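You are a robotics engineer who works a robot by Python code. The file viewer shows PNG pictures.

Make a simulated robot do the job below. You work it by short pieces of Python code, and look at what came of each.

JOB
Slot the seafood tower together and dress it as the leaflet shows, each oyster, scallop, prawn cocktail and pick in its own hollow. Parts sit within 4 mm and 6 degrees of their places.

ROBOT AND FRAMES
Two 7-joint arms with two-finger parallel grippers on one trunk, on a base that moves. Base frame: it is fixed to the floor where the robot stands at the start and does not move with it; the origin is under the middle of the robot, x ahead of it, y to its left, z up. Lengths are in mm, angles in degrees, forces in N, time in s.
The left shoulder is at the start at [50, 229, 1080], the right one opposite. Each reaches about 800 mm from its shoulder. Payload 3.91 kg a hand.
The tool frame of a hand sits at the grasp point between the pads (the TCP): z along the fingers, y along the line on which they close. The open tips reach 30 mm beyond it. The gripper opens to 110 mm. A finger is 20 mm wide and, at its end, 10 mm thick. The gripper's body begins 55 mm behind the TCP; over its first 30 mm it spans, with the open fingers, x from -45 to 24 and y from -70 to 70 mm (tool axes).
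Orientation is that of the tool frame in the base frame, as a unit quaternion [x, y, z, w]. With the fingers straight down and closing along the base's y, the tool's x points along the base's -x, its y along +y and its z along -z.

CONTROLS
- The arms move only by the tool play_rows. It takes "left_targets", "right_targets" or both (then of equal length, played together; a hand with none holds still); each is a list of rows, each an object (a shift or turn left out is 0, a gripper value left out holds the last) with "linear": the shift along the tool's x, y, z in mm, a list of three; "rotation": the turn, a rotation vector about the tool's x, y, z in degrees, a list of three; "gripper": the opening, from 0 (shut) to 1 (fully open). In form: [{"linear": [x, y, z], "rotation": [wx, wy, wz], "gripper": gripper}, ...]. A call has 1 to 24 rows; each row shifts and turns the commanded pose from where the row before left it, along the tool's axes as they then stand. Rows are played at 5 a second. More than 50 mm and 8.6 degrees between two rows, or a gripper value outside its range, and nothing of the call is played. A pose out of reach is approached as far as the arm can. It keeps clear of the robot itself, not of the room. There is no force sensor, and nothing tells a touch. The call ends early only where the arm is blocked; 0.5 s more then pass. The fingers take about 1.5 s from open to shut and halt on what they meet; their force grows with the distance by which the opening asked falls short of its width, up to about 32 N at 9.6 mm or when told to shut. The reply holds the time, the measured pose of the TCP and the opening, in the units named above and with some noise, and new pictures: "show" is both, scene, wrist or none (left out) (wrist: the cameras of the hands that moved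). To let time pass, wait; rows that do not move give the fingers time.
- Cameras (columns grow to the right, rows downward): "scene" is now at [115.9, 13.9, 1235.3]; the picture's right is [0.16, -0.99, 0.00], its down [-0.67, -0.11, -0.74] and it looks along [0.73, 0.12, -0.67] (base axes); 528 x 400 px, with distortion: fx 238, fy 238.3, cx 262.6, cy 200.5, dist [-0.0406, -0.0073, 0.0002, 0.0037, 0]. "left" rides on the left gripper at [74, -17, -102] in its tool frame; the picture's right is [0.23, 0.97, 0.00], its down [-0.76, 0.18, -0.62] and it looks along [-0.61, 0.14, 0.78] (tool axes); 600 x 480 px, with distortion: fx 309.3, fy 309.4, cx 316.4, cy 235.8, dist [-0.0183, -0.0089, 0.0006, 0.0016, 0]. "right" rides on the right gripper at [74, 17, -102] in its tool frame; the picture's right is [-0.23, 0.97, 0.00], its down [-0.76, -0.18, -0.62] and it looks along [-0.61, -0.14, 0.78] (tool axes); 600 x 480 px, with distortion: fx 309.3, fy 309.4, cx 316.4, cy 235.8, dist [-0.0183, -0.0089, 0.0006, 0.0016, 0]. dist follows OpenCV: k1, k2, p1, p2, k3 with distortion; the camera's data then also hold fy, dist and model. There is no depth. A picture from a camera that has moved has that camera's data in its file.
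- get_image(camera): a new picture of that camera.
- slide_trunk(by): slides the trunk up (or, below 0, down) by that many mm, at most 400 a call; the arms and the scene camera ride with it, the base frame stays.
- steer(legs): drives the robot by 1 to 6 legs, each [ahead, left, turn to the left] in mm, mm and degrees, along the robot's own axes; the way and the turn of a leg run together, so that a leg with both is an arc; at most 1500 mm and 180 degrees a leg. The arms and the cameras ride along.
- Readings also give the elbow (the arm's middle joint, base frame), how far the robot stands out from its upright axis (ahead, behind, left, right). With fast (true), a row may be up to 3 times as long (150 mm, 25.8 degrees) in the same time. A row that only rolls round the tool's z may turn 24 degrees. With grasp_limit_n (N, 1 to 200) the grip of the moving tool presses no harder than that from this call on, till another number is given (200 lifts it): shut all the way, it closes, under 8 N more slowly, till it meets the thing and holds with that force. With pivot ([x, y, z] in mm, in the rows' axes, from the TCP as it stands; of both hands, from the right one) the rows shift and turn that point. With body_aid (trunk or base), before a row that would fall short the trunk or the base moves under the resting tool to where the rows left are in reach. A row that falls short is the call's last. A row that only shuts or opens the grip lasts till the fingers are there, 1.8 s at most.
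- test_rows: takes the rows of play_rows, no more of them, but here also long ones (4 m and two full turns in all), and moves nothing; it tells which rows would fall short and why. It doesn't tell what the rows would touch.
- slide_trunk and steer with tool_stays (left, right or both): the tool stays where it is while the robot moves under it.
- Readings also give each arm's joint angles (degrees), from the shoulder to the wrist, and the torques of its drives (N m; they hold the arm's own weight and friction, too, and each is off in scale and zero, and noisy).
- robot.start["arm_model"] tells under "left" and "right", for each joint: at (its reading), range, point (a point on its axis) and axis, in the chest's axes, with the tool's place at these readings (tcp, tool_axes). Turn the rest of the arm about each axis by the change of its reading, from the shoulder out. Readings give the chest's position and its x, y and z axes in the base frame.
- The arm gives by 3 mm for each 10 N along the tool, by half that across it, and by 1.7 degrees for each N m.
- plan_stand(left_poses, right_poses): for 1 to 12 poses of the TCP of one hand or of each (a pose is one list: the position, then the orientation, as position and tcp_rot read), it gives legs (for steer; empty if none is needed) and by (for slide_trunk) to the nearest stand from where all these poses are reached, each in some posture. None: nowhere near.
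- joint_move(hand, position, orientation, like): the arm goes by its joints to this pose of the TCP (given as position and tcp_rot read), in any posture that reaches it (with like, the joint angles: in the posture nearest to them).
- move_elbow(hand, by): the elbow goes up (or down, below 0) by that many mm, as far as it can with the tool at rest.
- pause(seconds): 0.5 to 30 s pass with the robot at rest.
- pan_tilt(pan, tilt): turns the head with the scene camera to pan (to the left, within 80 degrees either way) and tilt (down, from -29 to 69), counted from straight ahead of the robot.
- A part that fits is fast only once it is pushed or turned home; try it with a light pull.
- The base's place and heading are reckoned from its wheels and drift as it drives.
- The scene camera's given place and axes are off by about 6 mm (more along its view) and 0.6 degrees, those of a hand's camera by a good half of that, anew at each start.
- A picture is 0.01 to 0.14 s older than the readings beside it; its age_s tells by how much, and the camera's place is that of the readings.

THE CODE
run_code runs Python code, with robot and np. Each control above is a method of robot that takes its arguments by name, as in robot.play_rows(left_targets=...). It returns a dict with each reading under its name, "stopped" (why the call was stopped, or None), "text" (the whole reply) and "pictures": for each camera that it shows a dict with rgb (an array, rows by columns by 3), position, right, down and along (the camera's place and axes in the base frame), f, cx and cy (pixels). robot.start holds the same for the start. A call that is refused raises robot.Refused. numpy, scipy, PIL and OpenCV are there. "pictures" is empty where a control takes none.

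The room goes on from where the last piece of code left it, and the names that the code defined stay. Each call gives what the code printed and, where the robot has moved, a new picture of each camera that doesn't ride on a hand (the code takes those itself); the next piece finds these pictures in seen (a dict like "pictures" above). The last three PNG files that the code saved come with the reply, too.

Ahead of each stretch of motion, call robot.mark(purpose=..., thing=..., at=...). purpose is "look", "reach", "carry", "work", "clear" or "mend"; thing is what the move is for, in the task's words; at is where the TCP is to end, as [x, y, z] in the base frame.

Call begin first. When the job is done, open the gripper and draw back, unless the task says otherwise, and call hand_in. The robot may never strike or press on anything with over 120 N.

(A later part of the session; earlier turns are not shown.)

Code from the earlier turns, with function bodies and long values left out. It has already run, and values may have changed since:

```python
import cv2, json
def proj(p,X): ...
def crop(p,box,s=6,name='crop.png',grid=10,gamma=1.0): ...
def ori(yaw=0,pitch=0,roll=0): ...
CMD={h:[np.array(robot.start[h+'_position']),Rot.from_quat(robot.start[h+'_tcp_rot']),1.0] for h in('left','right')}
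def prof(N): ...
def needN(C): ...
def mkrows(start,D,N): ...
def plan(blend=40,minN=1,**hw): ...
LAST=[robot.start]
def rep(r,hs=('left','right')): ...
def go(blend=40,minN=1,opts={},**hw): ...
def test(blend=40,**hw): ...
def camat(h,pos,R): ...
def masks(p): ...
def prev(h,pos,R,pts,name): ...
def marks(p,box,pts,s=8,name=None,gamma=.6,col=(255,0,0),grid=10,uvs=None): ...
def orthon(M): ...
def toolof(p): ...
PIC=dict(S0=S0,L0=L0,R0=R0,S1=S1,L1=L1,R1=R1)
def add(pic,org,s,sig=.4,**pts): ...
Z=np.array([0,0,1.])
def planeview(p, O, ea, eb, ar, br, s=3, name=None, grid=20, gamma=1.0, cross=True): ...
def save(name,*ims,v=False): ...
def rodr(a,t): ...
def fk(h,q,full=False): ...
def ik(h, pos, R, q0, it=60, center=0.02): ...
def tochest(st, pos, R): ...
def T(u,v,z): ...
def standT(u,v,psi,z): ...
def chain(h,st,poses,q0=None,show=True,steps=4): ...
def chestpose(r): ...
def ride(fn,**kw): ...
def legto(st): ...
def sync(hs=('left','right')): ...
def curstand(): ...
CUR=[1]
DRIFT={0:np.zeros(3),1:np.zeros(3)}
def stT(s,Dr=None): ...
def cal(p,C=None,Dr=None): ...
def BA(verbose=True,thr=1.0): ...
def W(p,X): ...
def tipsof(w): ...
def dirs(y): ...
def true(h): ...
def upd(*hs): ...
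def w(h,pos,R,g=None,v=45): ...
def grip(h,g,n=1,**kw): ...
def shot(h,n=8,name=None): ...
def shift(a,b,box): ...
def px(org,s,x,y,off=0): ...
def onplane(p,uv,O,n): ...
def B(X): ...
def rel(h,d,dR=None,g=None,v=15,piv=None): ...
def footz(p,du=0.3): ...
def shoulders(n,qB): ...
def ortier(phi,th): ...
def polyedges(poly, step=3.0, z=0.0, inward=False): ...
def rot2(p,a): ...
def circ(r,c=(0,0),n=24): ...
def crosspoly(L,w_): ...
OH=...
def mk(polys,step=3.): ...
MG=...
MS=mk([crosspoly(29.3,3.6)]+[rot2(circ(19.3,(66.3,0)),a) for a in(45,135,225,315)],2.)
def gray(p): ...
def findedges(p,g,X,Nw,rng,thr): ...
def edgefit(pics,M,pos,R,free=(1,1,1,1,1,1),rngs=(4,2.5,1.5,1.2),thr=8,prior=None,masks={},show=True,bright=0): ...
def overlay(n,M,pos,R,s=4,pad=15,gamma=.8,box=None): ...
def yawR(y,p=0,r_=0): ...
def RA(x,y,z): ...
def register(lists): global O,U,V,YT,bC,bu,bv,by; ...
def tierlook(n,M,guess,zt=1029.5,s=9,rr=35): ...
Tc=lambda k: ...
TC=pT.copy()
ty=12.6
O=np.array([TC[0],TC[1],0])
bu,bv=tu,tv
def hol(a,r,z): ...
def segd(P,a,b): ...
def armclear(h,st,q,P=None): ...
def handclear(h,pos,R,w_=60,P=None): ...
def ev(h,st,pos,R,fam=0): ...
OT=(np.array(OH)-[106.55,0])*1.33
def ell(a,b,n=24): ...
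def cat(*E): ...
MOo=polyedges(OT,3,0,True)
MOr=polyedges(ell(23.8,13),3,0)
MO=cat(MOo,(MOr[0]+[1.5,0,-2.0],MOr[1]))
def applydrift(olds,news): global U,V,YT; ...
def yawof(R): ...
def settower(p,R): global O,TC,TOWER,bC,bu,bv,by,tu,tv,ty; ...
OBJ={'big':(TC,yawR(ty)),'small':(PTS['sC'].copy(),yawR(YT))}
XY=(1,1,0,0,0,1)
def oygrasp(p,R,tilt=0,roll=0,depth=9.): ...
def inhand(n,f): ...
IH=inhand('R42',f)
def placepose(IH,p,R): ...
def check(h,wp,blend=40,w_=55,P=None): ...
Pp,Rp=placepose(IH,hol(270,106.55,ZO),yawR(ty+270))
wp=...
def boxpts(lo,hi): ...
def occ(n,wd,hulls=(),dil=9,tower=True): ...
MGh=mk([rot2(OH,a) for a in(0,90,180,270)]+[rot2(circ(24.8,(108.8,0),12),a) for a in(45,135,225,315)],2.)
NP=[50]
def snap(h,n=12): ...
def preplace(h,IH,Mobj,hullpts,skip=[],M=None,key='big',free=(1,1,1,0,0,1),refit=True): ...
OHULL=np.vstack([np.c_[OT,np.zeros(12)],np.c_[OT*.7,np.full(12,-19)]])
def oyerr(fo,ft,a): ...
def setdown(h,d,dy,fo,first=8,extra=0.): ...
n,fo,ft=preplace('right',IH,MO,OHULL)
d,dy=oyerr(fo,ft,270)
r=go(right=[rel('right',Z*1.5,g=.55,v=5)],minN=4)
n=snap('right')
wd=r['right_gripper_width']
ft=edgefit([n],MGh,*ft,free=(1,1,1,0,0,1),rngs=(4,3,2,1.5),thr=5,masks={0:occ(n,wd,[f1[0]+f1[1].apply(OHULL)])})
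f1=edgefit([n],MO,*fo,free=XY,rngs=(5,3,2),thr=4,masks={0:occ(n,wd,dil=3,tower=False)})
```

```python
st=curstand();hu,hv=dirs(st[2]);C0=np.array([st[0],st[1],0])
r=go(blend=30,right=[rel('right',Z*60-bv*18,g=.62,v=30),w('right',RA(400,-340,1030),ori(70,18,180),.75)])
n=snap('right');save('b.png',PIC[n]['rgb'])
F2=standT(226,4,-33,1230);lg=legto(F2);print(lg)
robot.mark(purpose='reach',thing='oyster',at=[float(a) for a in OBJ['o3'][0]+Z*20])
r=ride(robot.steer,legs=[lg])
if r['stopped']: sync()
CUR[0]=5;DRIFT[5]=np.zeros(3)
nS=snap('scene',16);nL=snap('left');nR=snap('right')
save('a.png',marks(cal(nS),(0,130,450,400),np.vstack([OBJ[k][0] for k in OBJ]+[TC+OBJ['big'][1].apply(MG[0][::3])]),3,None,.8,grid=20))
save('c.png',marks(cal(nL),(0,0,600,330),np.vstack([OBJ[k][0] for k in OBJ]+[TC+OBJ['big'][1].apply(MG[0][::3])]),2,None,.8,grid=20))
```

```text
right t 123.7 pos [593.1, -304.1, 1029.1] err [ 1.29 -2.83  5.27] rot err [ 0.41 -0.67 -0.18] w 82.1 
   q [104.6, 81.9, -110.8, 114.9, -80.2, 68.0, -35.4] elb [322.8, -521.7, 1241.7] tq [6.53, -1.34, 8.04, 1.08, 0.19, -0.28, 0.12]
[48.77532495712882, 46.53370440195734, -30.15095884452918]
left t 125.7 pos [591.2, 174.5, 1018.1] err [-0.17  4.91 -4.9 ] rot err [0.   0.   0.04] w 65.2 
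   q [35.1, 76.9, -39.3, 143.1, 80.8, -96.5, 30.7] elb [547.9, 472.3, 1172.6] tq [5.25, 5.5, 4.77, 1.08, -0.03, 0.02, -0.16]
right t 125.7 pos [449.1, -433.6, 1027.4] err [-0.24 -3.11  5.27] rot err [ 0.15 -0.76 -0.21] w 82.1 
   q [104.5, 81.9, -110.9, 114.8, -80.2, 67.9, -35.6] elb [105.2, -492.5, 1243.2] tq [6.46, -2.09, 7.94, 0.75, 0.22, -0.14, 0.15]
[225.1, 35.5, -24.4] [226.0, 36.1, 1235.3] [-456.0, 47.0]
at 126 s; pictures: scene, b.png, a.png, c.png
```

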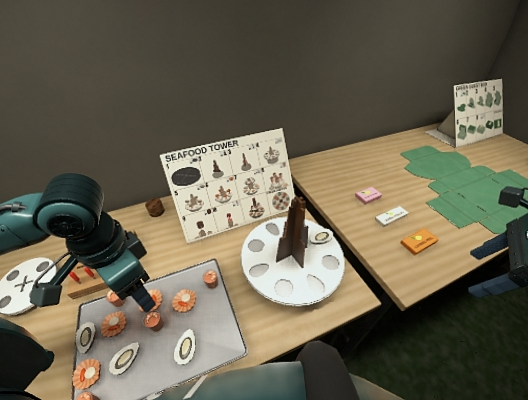

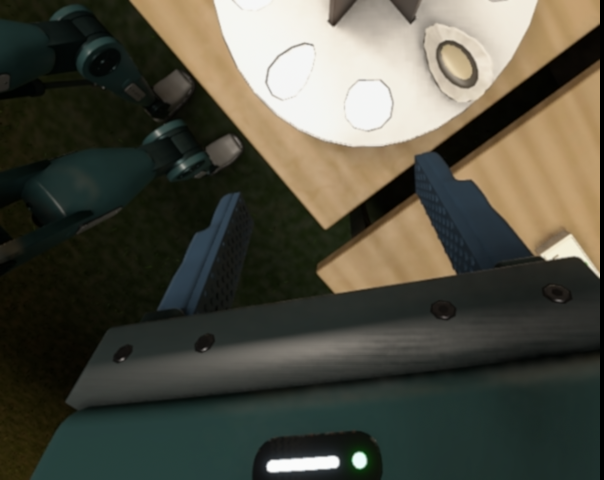

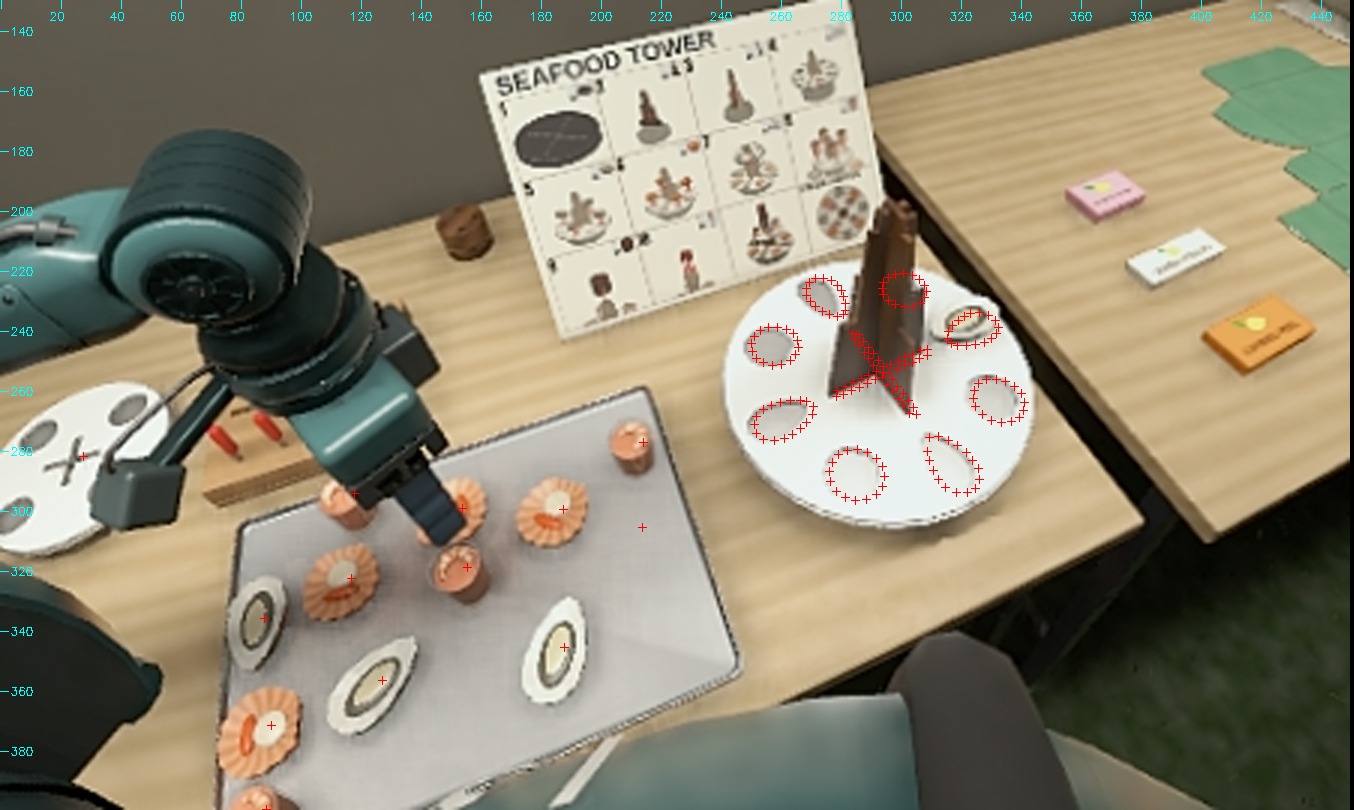

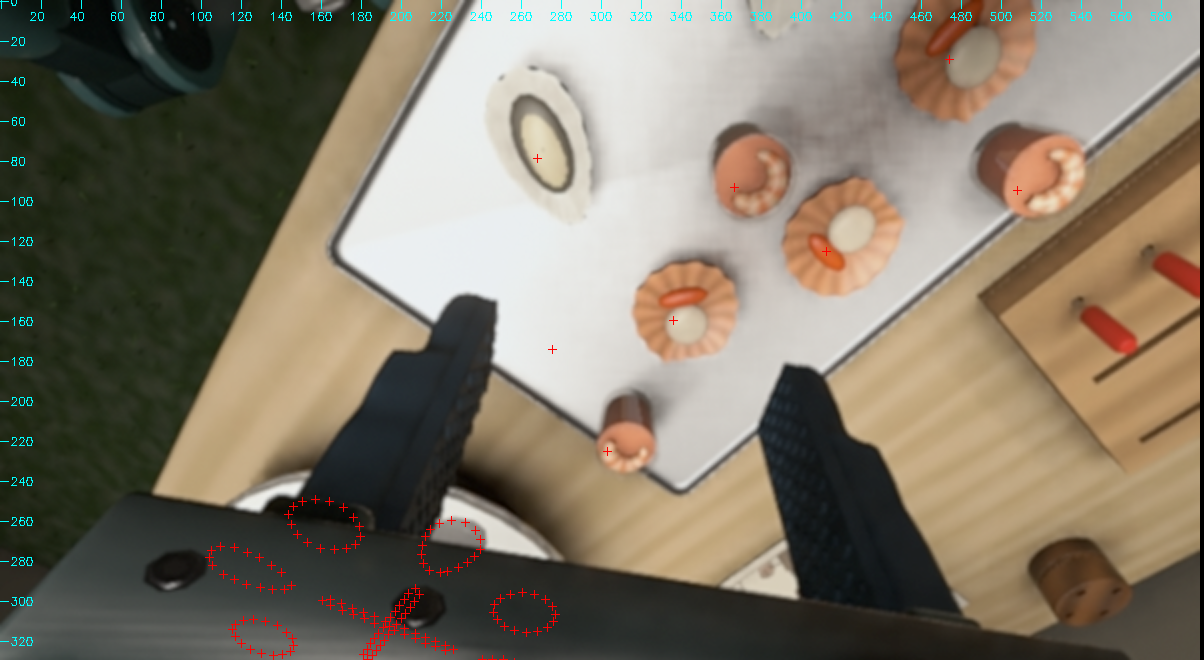

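```python
import inspect
names=['ori','ortier','dirs','T','hol','B','yawR','yawof','upd','true','w','rel','go','test','check','grip','ride','legto','standT','sync','curstand','RA','chain','ev','ik','handclear','armclear','shot','snap','cal','proj','onz','onplane','tri','px','crop','marks','planeview','save','overlay','edgefit','polyedges','circ','mk','cat','occ','applydrift','settower','tierlook','oygrasp','inhand','placepose','preplace','oyerr','setdown']
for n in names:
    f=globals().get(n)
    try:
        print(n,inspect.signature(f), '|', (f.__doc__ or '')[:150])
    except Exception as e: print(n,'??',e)
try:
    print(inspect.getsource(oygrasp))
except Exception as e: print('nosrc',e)
print(nS,nL,nR)
print({k:(np.round(v[0],1),round(yawof(v[1]),1)) for k,v in OBJ.items()})
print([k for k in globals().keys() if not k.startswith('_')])
```

```text
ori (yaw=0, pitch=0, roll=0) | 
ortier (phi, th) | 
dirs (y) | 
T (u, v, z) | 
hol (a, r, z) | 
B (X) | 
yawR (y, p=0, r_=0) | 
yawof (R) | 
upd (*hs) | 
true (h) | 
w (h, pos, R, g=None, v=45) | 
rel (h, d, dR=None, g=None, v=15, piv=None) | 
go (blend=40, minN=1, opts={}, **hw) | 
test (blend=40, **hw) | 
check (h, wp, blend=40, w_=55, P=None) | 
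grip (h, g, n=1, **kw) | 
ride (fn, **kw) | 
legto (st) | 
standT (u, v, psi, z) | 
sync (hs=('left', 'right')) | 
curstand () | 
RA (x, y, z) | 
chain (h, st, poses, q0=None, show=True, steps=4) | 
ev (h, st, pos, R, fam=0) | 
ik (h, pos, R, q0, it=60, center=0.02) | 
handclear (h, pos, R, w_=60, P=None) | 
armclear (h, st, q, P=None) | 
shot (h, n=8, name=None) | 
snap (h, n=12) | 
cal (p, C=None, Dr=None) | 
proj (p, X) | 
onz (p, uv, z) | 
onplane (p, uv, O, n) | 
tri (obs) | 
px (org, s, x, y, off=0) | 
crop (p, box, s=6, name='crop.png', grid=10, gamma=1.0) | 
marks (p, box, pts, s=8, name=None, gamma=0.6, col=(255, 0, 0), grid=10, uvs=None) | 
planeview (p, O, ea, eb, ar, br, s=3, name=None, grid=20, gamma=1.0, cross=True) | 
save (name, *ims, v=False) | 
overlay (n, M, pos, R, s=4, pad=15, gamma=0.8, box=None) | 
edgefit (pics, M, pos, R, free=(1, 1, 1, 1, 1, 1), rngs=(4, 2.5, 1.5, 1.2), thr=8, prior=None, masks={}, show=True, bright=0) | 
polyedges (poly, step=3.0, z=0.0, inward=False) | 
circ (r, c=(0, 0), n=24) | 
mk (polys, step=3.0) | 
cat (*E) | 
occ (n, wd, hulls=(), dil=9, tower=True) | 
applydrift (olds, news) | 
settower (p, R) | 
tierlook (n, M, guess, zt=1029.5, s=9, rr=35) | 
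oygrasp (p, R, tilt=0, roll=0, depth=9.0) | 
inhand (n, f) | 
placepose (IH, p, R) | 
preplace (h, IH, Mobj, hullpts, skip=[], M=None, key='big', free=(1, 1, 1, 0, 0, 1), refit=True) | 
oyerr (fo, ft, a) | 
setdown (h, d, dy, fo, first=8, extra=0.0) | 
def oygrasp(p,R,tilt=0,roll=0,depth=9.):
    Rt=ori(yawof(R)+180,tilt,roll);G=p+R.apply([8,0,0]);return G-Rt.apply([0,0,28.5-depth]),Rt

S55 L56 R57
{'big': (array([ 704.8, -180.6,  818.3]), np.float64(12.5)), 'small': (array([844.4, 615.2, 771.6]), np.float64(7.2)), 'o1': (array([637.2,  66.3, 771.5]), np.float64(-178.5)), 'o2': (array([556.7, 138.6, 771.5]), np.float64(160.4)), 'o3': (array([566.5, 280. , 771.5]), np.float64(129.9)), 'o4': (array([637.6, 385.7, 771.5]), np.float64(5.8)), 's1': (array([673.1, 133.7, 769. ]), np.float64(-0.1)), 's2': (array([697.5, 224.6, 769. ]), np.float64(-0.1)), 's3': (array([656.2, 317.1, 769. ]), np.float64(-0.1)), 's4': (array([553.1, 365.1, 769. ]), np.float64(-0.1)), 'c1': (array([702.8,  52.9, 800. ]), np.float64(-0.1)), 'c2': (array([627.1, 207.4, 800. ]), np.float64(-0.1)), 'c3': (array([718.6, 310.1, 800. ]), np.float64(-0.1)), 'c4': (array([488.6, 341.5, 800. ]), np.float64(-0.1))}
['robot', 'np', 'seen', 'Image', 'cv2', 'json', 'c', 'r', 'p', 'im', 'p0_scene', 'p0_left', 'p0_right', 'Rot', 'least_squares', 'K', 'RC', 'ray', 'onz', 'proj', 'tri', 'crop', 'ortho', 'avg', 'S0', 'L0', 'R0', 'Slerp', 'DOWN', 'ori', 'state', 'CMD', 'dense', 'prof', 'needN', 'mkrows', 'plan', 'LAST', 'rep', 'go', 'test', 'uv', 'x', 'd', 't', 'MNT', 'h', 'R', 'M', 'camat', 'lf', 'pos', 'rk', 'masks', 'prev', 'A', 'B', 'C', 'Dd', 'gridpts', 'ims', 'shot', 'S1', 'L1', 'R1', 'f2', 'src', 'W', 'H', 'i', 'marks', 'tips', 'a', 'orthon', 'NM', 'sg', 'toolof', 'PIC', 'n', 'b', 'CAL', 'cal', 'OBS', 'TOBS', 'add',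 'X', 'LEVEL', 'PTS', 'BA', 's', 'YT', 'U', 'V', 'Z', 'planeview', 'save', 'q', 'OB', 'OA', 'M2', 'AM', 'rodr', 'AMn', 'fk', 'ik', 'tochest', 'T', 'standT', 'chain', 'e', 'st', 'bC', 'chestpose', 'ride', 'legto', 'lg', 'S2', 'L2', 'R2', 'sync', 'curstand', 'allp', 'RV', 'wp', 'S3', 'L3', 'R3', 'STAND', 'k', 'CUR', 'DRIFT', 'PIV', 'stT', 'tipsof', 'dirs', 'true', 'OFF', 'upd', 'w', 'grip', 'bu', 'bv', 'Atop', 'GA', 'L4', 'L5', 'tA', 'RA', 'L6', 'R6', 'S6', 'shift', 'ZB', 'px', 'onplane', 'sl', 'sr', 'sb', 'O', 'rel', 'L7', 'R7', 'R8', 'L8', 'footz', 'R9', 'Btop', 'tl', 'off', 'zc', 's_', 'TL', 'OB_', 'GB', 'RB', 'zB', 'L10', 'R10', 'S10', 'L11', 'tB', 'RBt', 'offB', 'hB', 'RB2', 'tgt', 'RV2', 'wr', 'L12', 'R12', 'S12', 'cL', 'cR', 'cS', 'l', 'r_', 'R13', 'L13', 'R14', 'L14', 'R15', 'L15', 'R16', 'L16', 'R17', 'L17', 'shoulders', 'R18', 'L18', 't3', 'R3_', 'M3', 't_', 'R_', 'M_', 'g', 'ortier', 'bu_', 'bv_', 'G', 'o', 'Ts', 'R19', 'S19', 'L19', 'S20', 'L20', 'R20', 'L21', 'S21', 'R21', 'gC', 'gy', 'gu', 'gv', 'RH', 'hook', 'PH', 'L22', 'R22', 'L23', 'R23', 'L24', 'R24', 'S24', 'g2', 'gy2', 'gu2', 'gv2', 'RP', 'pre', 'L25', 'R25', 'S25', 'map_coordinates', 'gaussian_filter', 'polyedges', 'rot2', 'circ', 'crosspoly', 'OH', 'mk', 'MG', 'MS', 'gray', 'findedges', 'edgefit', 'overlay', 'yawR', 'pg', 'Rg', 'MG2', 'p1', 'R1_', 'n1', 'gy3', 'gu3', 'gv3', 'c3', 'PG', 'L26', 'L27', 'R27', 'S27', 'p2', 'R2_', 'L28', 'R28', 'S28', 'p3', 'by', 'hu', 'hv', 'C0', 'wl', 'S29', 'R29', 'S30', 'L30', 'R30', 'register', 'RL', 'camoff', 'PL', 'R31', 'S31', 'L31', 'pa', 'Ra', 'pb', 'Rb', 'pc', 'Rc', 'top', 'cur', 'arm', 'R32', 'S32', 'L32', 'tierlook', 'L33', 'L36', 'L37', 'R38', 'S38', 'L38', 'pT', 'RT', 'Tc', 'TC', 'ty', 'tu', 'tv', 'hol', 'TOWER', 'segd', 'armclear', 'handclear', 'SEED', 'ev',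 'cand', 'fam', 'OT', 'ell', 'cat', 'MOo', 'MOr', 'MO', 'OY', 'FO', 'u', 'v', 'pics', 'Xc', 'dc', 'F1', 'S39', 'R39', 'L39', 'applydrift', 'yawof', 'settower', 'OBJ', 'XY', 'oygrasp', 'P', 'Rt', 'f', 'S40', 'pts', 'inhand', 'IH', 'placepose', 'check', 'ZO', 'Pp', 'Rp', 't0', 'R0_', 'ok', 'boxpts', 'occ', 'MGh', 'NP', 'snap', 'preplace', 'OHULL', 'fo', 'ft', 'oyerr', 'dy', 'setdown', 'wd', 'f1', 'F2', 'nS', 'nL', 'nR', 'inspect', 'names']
at 126 s; pictures: none, as the robot has not moved
```

```python
save('a.png',cv2.resize(PIC[nS]['rgb'],None,fx=2,fy=2,interpolation=cv2.INTER_CUBIC));save('b.png',cv2.resize(PIC[nL]['rgb'],None,fx=2,fy=2,interpolation=cv2.INTER_CUBIC))
```

```text
at 126 s; pictures: a.png, b.png
```

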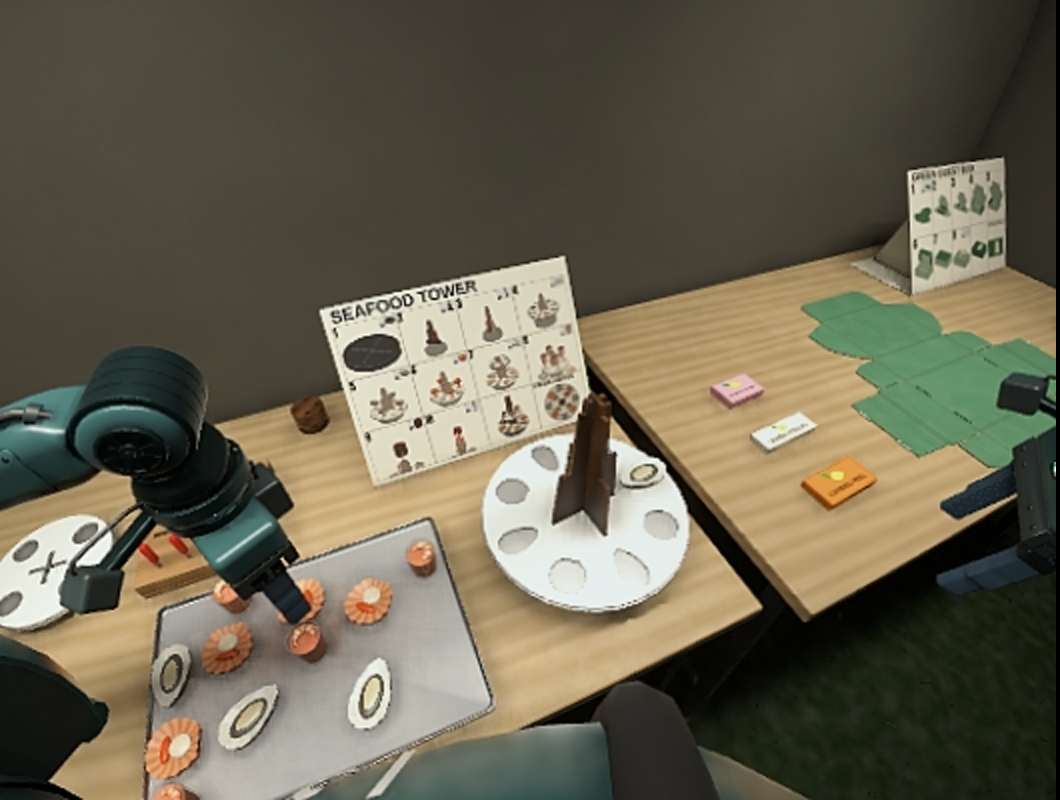

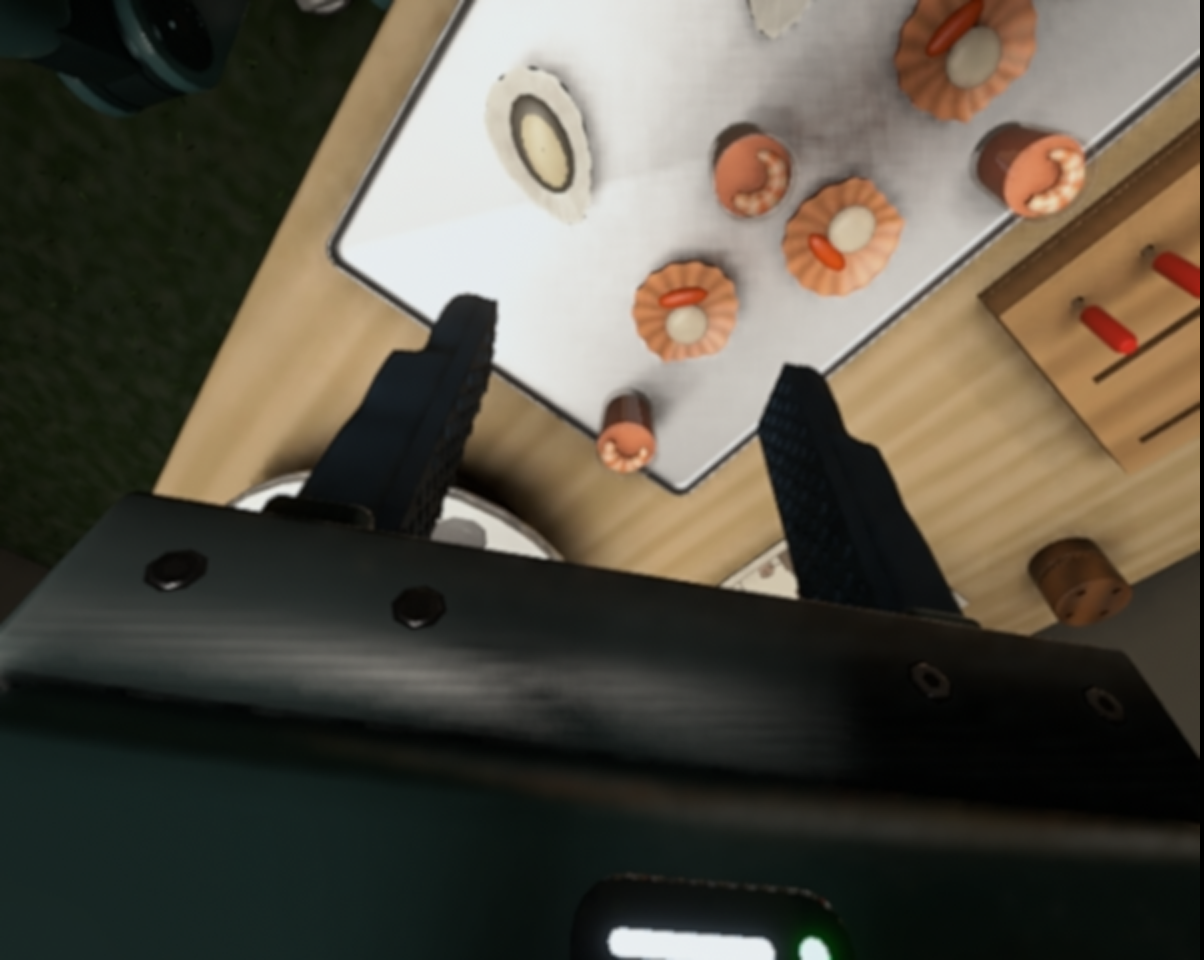

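```python
print(CUR,DRIFT[CUR[0]],PIC[nS].get('stand'),PIC[nL].get('stand'))
fb=edgefit([nS],MG,*OBJ['big'],free=XY,rngs=(6,4,3,2,1.5),thr=5,bright=100)
fs=edgefit([nS],MS,*OBJ['small'],free=XY,rngs=(6,4,3,2,1.5),thr=5,bright=100)
f2_=edgefit([nS],MO,*OBJ['o2'],free=XY,rngs=(6,4,3,2,1.5),thr=5)
f2l=edgefit([nL],MO,*OBJ['o2'],free=XY,rngs=(8,6,4,3,2,1.5),thr=4)
f3_=edgefit([nS],MO,*OBJ['o3'],free=XY,rngs=(6,4,3,2,1.5),thr=5)
f4_=edgefit([nS],MO,*OBJ['o4'],free=XY,rngs=(6,4,3,2,1.5),thr=5)
for k,f in(('big',fb),('small',fs),('o2',f2_),('o2',f2l),('o3',f3_),('o4',f4_)): print(k,f[0]-OBJ[k][0],yawof(f[1])-yawof(OBJ[k][1]))
save('a.png',overlay(nS,MG,*fb,5),overlay(nS,MS,*fs,5));save('b.png',overlay(nS,MO,*f2_,6),overlay(nL,MO,*f2l,4),overlay(nS,MO,*f3_,6),overlay(nS,MO,*f4_,6))
```

```text
[5] [0. 0. 0.] 5 5
fit [ 708.15 -174.59  818.27] ypr [13.83  0.    0.  ] n [367] rms 0.38 bias [0.21]
fit [841.35 626.73 771.63] ypr [7.55 0.   0.  ] n [310] rms 0.19 bias [0.07]
fit [556.57 144.38 771.5 ] ypr [160.54   0.     0.  ] n [106] rms 0.33 bias [0.28]
fit [556.03 144.37 771.5 ] ypr [161.14   0.     0.  ] n [60] rms 0.33 bias [0.62]
fit [565.84 286.92 771.5 ] ypr [131.17   0.     0.  ] n [106] rms 0.3 bias [0.32]
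fit [636.62 392.72 771.5 ] ypr [5.99 0.   0.  ] n [105] rms 0.26 bias [0.29]
big [3.35 5.97 0.  ] 1.2852426945466053
small [-3.02 11.5   0.  ] 0.35988912938760276
o2 [-0.15  5.74  0.  ] 0.093843780457604
o2 [-0.7   5.73  0.  ] 0.6892734900238509
o3 [-0.68  6.95  0.  ] 1.2637510188601198
o4 [-1.01  7.01  0.  ] 0.21209946601142882
at 126 s; pictures: a.png, b.png
```

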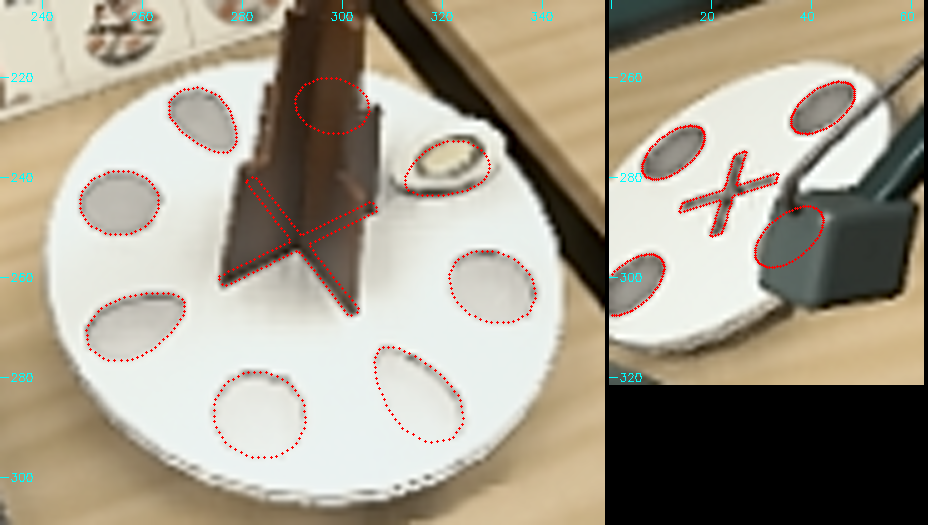

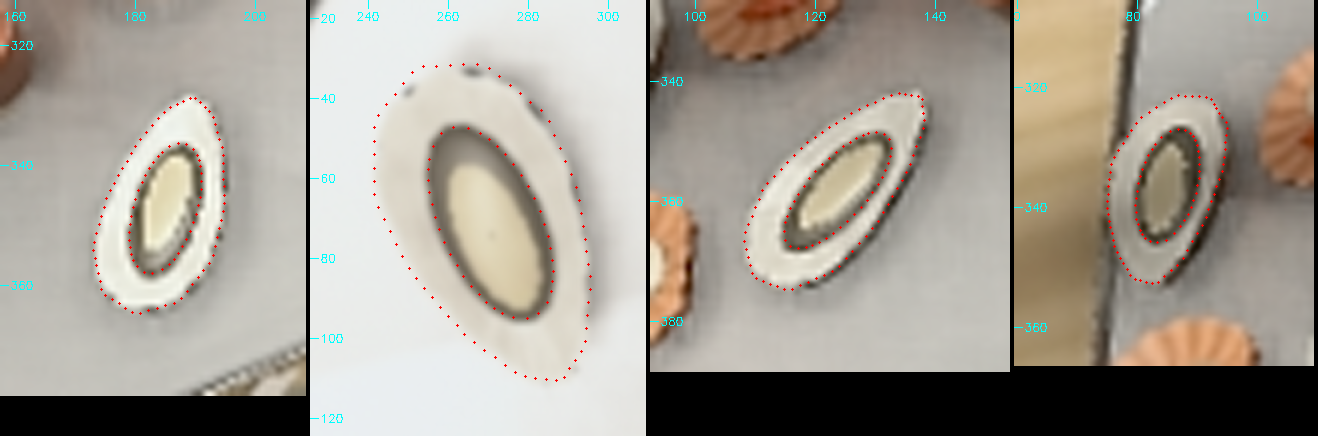

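```python
applydrift([OBJ[k][0] for k in('big','small','o2','o3','o4')],[fb[0],fs[0],f2l[0],f3_[0],f4_[0]])
print(OBJ['big'][0],ty)
OBJ['o2']=f2l;OBJ['o3']=f3_;OBJ['o4']=f4_
upd('left')
ZO=TC[2]+15.5
for zt in (1235,1160):
    st=curstand();st=(st[0],st[1],st[2],zt);print('trunk',zt)
    ps=[]
    for k,a in(('o3',90),('o4',0),('o2',180)):
        P,Rt=oygrasp(*OBJ[k]);ih=(Rt.inv().apply(OBJ[k][0]-P),Rt.inv()*OBJ[k][1]);Pp,Rp=placepose(ih,hol(a,106.55,ZO),yawR(ty+a))
        ps+=[(k+'up',P+Z*60,Rt),(k,P,Rt),(k+'up',P+Z*90,Rt),('pre%d'%a,Pp+Z*40,Rp),('pl%d'%a,Pp,Rp),('pre%d'%a,Pp+Z*40,Rp)]
        print(k,P.round(),round(yawof(OBJ[k][1])+180),Pp.round(),round(ty+a+180),'hand',handclear('left',Pp,Rp,60))
    o=chain('left',st,ps,steps=8)
    print([round(armclear('left',st,q)) for q,e,m in o])
```

```text
drift [0.87 7.77 0.5 ]
[ 708.11 -172.74  818.27] 13.042935042421572
left true [ 591.84  176.78 1018.89] off [ 0.48  7.2  -4.11] [-0.17 -0.15 -0.07]
trunk 1235
o3 [561. 293. 791.] 311 [682. -61. 853.] 283 hand 24.371596750657698
o4 [645. 394. 791.] 186 [ 820. -147.  853.] 193 hand 24.37159675065757
o2 [548. 147. 791.] 341 [ 597. -199.  853.] 373 hand 24.37159675065767
o3up       err   0.0 margin   12 q [  9.  95. -63. 132.  51. -49.  29.] elbow(chest) [ 57. 539.  12.]
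o3         err   0.0 margin   21 q [  4.  85. -63. 123.  45. -48.  30.] elbow(chest) [ 62. 536. -42.]
o3up       err   0.0 margin    8 q [  7. 101. -58. 136.  56. -49.  29.] elbow(chest) [ 55. 537.  43.]
pre90      err   0.0 margin   32 q [ 67.  28. -86.  92.  69. -83.  12.] elbow(chest) [ 309.  359. -111.]
pl90       err   0.0 margin   37 q [ 65.  27. -90.  88.  67. -78.  11.] elbow(chest) [ 307.  352. -123.]
pre90      err   0.0 margin   35 q [ 70.  29. -91.  92.  72. -80.  13.] elbow(chest) [315. 360. -96.]
o4up       err   0.0 margin   33 q [  34.  100.  -82.  111.   79.  -43. -133.] elbow(chest) [ 35. 538.  28.]
o4         err   0.0 margin   42 q [  15.   91.  -69.  102.   75.  -37. -130.] elbow(chest) [ 60. 539. -12.]
o4up       err   0.0 margin   30 q [  11.  106.  -61.  114.   85.  -39. -133.] elbow(chest) [ 46. 532.  69.]
pre0       err   0.0 margin   20 q [  72.   -3.  -75.   24.   68.  -80. -116.] elbow(chest) [345. 193. -91.]
pl0        err   7.3 margin   12 q [  69.   -7.  -72.   14.   65.  -75. -121.] elbow(chest) [ 337.  170. -104.]
pre0       err   0.0 margin   20 q [  72.   -3.  -75.   24.   68.  -80. -116.] elbow(chest) [345. 193. -91.]
o2up       err   0.0 margin   10 q [ 36.  66. -79. 134.  47. -78.  76.] elbow(chest) [ 139.  503. -116.]
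o2         err   0.0 margin   20 q [ 26.  61. -76. 124.  40. -73.  73.] elbow(chest) [ 128.  490. -150.]
o2up       err   0.0 margin    6 q [ 36.  67. -74. 138.  51. -82.  76.] elbow(chest) [ 136.  507. -108.]
pre180     err   0.0 margin   25 q [ 68.   2. -90.  76.  69. -84. 112.] elbow(chest) [ 339.  222. -114.]
pl180      err   0.0 margin   24 q [ 63.   1. -90.  72.  64. -82. 110.] elbow(chest) [ 327.  215. -140.]
pre180     err   0.0 margin   25 q [ 69.   2. -91.  76.  70. -84. 113.] elbow(chest) [ 340.  222. -111.]
[412, 399, 420, 66, 48, 66, 477, 466, 485, 49, 26, 49, 276, 262, 281, 49, 28, 49]
trunk 1160
o3 [561. 293. 791.] 311 [682. -61. 853.] 283 hand 24.371596750657698
o4 [645. 394. 791.] 186 [ 820. -147.  853.] 193 hand 24.37159675065757
o2 [548. 147. 791.] 341 [ 597. -199.  853.] 373 hand 24.37159675065767
o3up       err   0.0 margin    2 q [ 17. 108. -61. 142.  65. -50.  24.] elbow(chest) [ 36. 529.  80.]
o3         err   0.0 margin   10 q [  9.  98. -62. 134.  53. -49.  29.] elbow(chest) [ 55. 538.  26.]
o3up       err  17.7 margin    1 q [ 17. 114. -57. 143.  72. -50.  21.] elbow(chest) [ 27. 519. 110.]
pre90      err   0.0 margin   30 q [ 80.  30. -91.  97.  81. -85.  15.] elbow(chest) [323. 368. -49.]
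pl90       err   0.0 margin   34 q [ 77.  29. -94.  95.  77. -81.  14.] elbow(chest) [322. 364. -65.]
pre90      err   0.0 margin   32 q [ 83.  30. -94.  97.  83. -83.  15.] elbow(chest) [325. 368. -37.]
o4up       err   0.0 margin   26 q [  48.  109.  -83.  118.   85.  -55. -138.] elbow(chest) [ -9. 529.  56.]
o4         err   0.0 margin   31 q [  24.  102.  -72.  113.   81.  -42. -133.] elbow(chest) [ 37. 536.  45.]
o4up       err   0.0 margin   24 q [  31.  114.  -67.  120.   93.  -51. -140.] elbow(chest) [ -0. 519.  99.]
pre0       err   0.0 margin   26 q [  80.    3.  -82.   37.   78.  -86. -109.] elbow(chest) [356. 227. -52.]
pl0        err   0.0 margin   24 q [  76.    1.  -82.   32.   76.  -82. -112.] elbow(chest) [352. 214. -72.]
pre0       err   0.0 margin   26 q [  80.    3.  -83.   37.   79.  -86. -109.] elbow(chest) [356. 228. -51.]
o2up       err   1.6 margin    1 q [ 56.  70. -87. 143.  60. -82.  80.] elbow(chest) [152. 514. -67.]
o2         err   0.0 margin    8 q [ 40.  67. -82. 136.  49. -78.  77.] elbow(chest) [ 143.  506. -105.]
o2up       err  32.1 margin    1 q [ 56.  72. -79. 143.  66. -87.  80.] elbow(chest) [148. 517. -63.]
pre180     err   0.0 margin   27 q [ 82.   4. -94.  82.  83. -84. 116.] elbow(chest) [358. 228. -44.]
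pl180      err   0.0 margin   26 q [ 76.   3. -94.  79.  77. -83. 115.] elbow(chest) [351. 225. -76.]
pre180     err   0.0 margin   27 q [ 82.   4. -94.  82.  83. -84. 116.] elbow(chest) [358. 228. -43.]
[412, 399, 422, 65, 47, 65, 475, 465, 483, 48, 29, 48, 275, 260, 274, 49, 29, 49]
at 126 s; pictures: none, as the robot has not moved
```

```python
P,Rt=oygrasp(*OBJ['o3'])
robot.mark(purpose='reach',thing='oyster',at=P.tolist())
wp=[w('left',P+[4,-14,105],Rt,.58),w('left',P+Z*35,Rt,.58,v=30)]
if check('left',wp):
    go(left=wp);upd('left')
    n=snap('left');f=edgefit([n],MO,*OBJ['o3'],free=XY,rngs=(10,7,4,3,2),thr=4,masks={0:occ(n,LAST[0]['left_gripper_width'],dil=3,tower=False)})
    print(f[0]-OBJ['o3'][0]);save('a.png',overlay(n,MO,*f,2,box=(0,0,600,400),gamma=1))
```

```text
hand [309. 330. 345. 363. 374. 378. 381. 382.] 
arm [347. 359. 374. 391. 401. 401. 400. 399.] 
margin 1.0 err 11.7 q [  7.  90. -62. 130.  48. -51.  30.]
8 every row is in reach
left t 127.6 pos [559.2, 294.2, 823.3] err [-0.9   8.45 -6.81] rot err [ 0.03  0.01 -0.37] w 64.2 
   q [7.1, 90.8, -63.9, 128.4, 47.3, -48.5, 30.3] elb [506.7, 500.5, 1223.4] tq [2.78, 8.18, 2.95, 2.6, -0.06, -0.14, -0.1]
left true [560.14 294.94 824.12] off [ 0.04  9.19 -5.99] [-0.03 -0.08 -0.28]
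fit [567.54 286.   771.5 ] ypr [129.13   0.     0.  ] n [71] rms 0.88 bias [0.66]
[ 1.7  -0.93  0.  ]
at 128 s; pictures: scene, a.png
```

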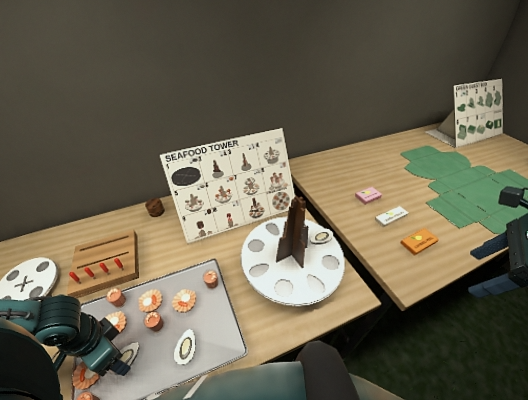

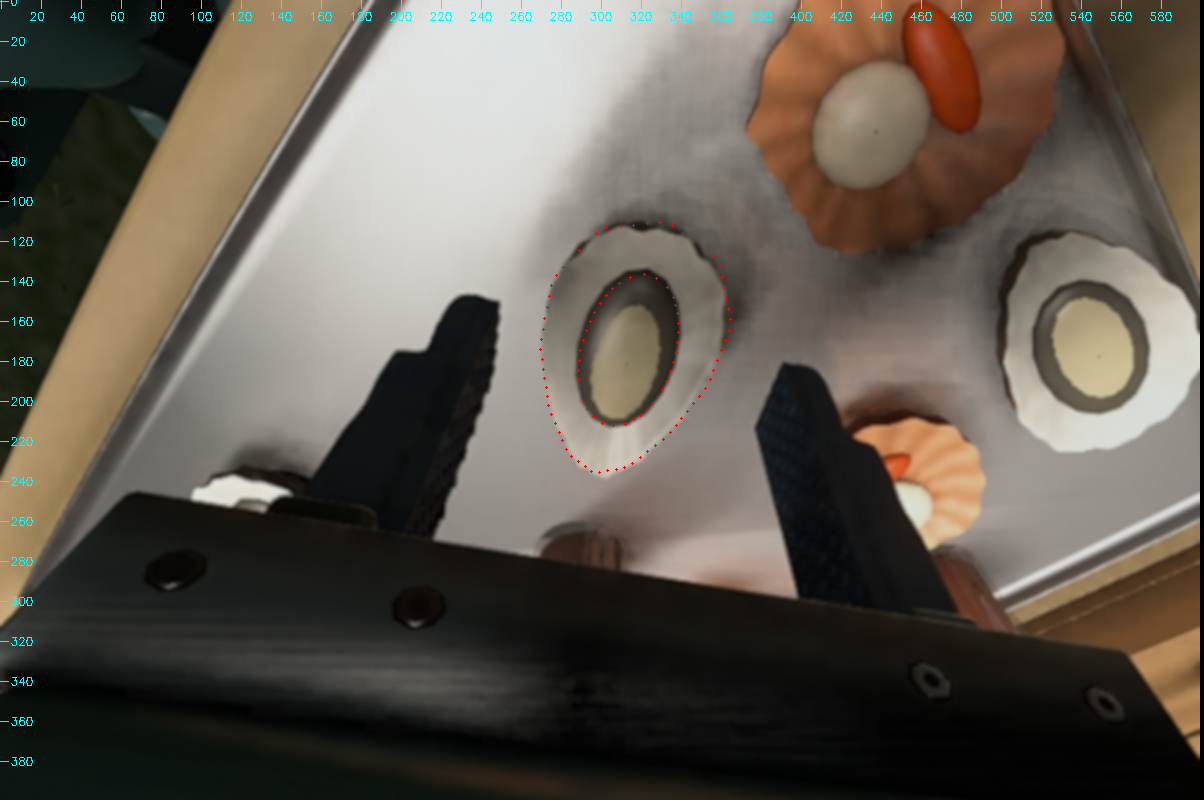

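```python
mk_={0:occ(n,LAST[0]['left_gripper_width'],dil=3,tower=False)}
print(MOo[0][:,2].mean(),MOr[0][:,2].mean(),MOo[0].min(0),MOo[0].max(0),MOr[0].min(0),MOr[0].max(0))
fa=edgefit([n],MOo,*f,free=XY,rngs=(5,3,2),thr=4,masks=mk_)
fr_=edgefit([n],MOr,*f,free=XY,rngs=(5,3,2),thr=4,masks=mk_)
fz=edgefit([n],MO,*f,free=(1,1,1,1,1,1),rngs=(5,3,2),thr=4,masks=mk_,prior=[5,5,2,3,3,5])
save('a.png',crop(cal(n),(260,100,380,250),6,None,20,1.),overlay(n,MO,*fz,6,box=(260,100,380,250),gamma=1))
```

```text
0.0 0.0 [-38.87 -23.94   0.  ] [39.   23.94  0.  ] [-23.39 -12.89   0.  ] [23.39 12.89  0.  ]
fit [568.33 284.9  771.5 ] ypr [130.79   0.     0.  ] n [48] rms 1.03 bias [0.98]
fit [565.08 288.1  771.5 ] ypr [130.9   0.    0. ] n [40] rms 0.23 bias [0.88]
fit [567.88 286.18 770.95] ypr [129.33   2.93   2.58] n [69] rms 0.73 bias [0.49]
at 128 s; pictures: a.png
```

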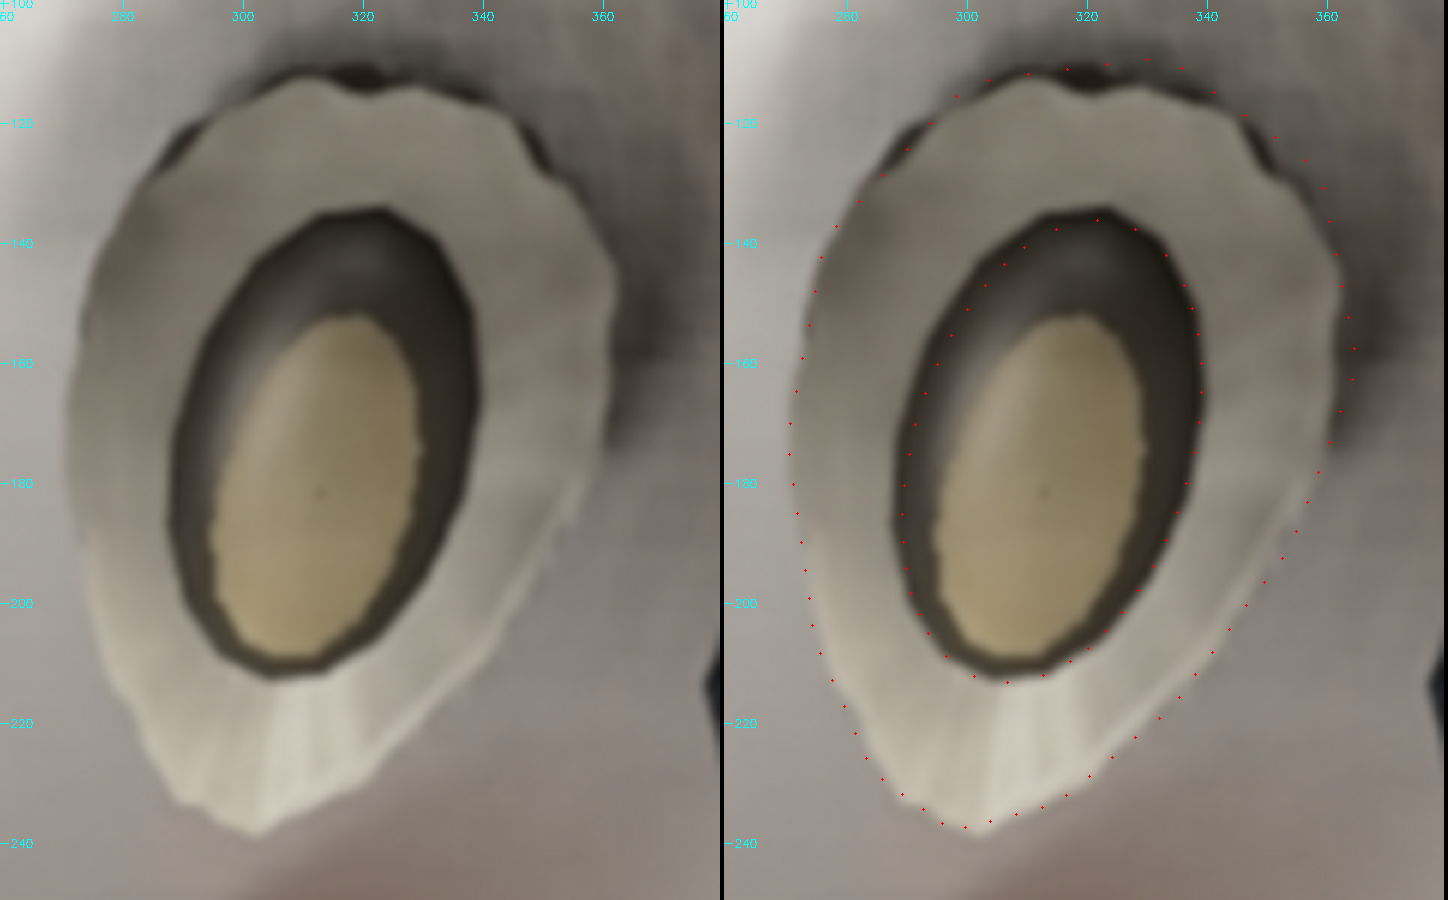

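```python
nO3=n
XYZ=(1,1,1,0,0,1)
for k,pics in(('o3',[n,nS]),('o4',[n,nS]),('o2',[nL,nS])):
    m_={0:mk_[0]} if pics[0]==n else {}
    a=edgefit(pics,MOo,*OBJ[k],free=XYZ,rngs=(6,4,3,2),thr=4,masks=m_,show=False)
    b=edgefit(pics,MOr,*OBJ[k],free=XYZ,rngs=(6,4,3,2),thr=4,masks=m_,show=False)
    print(k,a[0],round(yawof(a[1]),1),b[0],round(yawof(b[1]),1),'ring in outline frame',a[1].inv().apply(b[0]-a[0]))
    for pn in pics:
        m2=m_ if pn==n else {}
        a=edgefit([pn],MOo,*OBJ[k],free=XY,rngs=(6,4,3,2),thr=4,masks=m2,show=False);b=edgefit([pn],MOr,*OBJ[k],free=XY,rngs=(6,4,3,2),thr=4,masks=m2,show=False)
        c=a[1].inv().apply(cal(pn)['position']-a[0]);print('   ',pn,a[0],'app ring',a[1].inv().apply(b[0]-a[0]),'cam slope',c[:2]/c[2])
print(list(PIC.keys()))
```

```text
o3 [566.57 286.04 772.88] 132.4 [566.09 287.31 768.81] 130.9 ring in outline frame [ 1.26 -0.51 -4.08]
    L58 [568.33 284.9  771.5 ] app ring [4.54 0.37 0.  ] cam slope [0.54 0.1 ]
    S55 [566.38 286.99 771.5 ] app ring [1.94 2.08 0.  ] cam slope [-0.1   0.57]
o4 [634.3  389.78 776.77] 6.8 [637.04 390.73 773.07] 6.7 ring in outline frame [ 2.83  0.61 -3.7 ]
    L58 [638.89 392.02 771.5 ] app ring [-0.54 -0.65  0.  ] cam slope [-0.93 -0.25]
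    S55 [636.58 392.96 771.5 ] app ring [ 0.62 -1.59  0.  ] cam slope [-0.54 -0.57]
o2 [557.49 144.59 770.81] 160.8 [554.57 144.75 768.96] 161.1 ring in outline frame [ 2.81  0.81 -1.85]
    L56 [557.85 142.46 771.5 ] app ring [ 4.16 -1.32  0.  ] cam slope [ 0.14 -0.2 ]
    S55 [557.29 144.42 771.5 ] app ring [3.72 1.37 0.  ] cam slope [0.25 0.33]
['S0', 'L0', 'R0', 'S1', 'L1', 'R1', 'S2', 'L2', 'R2', 'S3', 'L3', 'R3', 'L4', 'L5', 'L6', 'R6', 'S6', 'L7', 'R7', 'R8', 'L8', 'R9', 'L10', 'R10', 'S10', 'L11', 'L12', 'R12', 'S12', 'R13', 'L13', 'R14', 'L14', 'R15', 'L15', 'R16', 'L16', 'R17', 'L17', 'R18', 'L18', 'R19', 'S19', 'L19', 'S20', 'L20', 'R20', 'L21', 'S21', 'R21', 'L22', 'R22', 'L23', 'R23', 'L24', 'R24', 'S24', 'L25', 'R25', 'S25', 'L26', 'L27', 'R27', 'S27', 'L28', 'R28', 'S28', 'S29', 'R29', 'S30', 'L30', 'R30', 'R31', 'S31', 'L31', 'R32', 'S32', 'L32', 'R33', 'L33', 'R34', 'R35', 'R36', 'L36', 'R37', 'L37', 'R38', 'S38', 'L38', 'S39', 'R39', 'L39', 'R40', 'S40', 'R41', 'R42', 'R51', 'R52', 'R53', 'R54', 'S55', 'L56', 'R57', 'L58']
at 128 s; pictures: none, as the robot has not moved
```

```python
MOr2=(MOr[0]+[2.7,0,-3.5],MOr[1]);MO=cat(MOo,MOr2)
f=edgefit([nO3],MO,*OBJ['o3'],free=XY,rngs=(6,4,3,2),thr=4,masks=mk_)
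edgefit([nO3,nS],MO,*OBJ['o3'],free=XYZ,rngs=(6,4,3,2),thr=4,masks=mk_)
OBJ['o3']=f
P,Rt=oygrasp(*f);print(P)
robot.mark(purpose='reach',thing='oyster',at=P.tolist())
go(left=[w('left',P,Rt,None,v=14)]);upd('left')
grip('left',0,grasp_limit_n=10)
n=snap('left');wd=LAST[0]['left_gripper_width'];f=edgefit([n],MO,*f,free=XY,rngs=(6,4,3,2),thr=4,masks={0:occ(n,wd,dil=3,tower=False)})
IH=inhand(n,f);print(IH[0],IH[1].as_euler('ZYX',degrees=True));save('a.png',overlay(n,MO,*f,2,box=(0,0,600,400),gamma=1))
```

```text
fit [568.24 284.97 771.5 ] ypr [130.75   0.     0.  ] n [89] rms 0.97 bias [1.37]
fit [567.68 285.4  772.75] ypr [130.92   0.     0.  ] n [84, 106] rms 0.69 bias [1.29 0.37]
[563.02 291.03 791.  ]
left t 128.7 pos [562.2, 287.8, 790.1] err [-0.78  5.96 -6.89] rot err [ 0.01  0.29 -0.07] w 64.2 
   q [6.5, 84.4, -64.3, 122.7, 44.9, -49.1, 29.6] elb [508.5, 496.1, 1188.1] tq [2.58, 8.21, 3.07, 2.76, -0.11, -0.12, -0.08]
left true [562.03 289.07 791.14] off [-0.95  7.23 -5.85] [ 0.05  0.01 -0.05]
left t 130.5 pos [562.1, 288.0, 790.1] err [-0.88  6.16 -6.89] rot err [ 0.07  0.13 -0.07] w 44.2 
   q [6.4, 84.4, -64.3, 122.7, 44.8, -49.1, 29.7] elb [508.5, 496.1, 1188.1] tq [3.11, 8.17, 3.06, 2.58, -0.02, -0.03, -0.13]
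fit [566.01 284.79 771.5 ] ypr [130.51   0.     0.  ] n [66] rms 1.37 bias [1.75]
[-6.06  0.18 19.71] [  0.48  -0.13 180.  ]
at 131 s; pictures: scene, a.png
```

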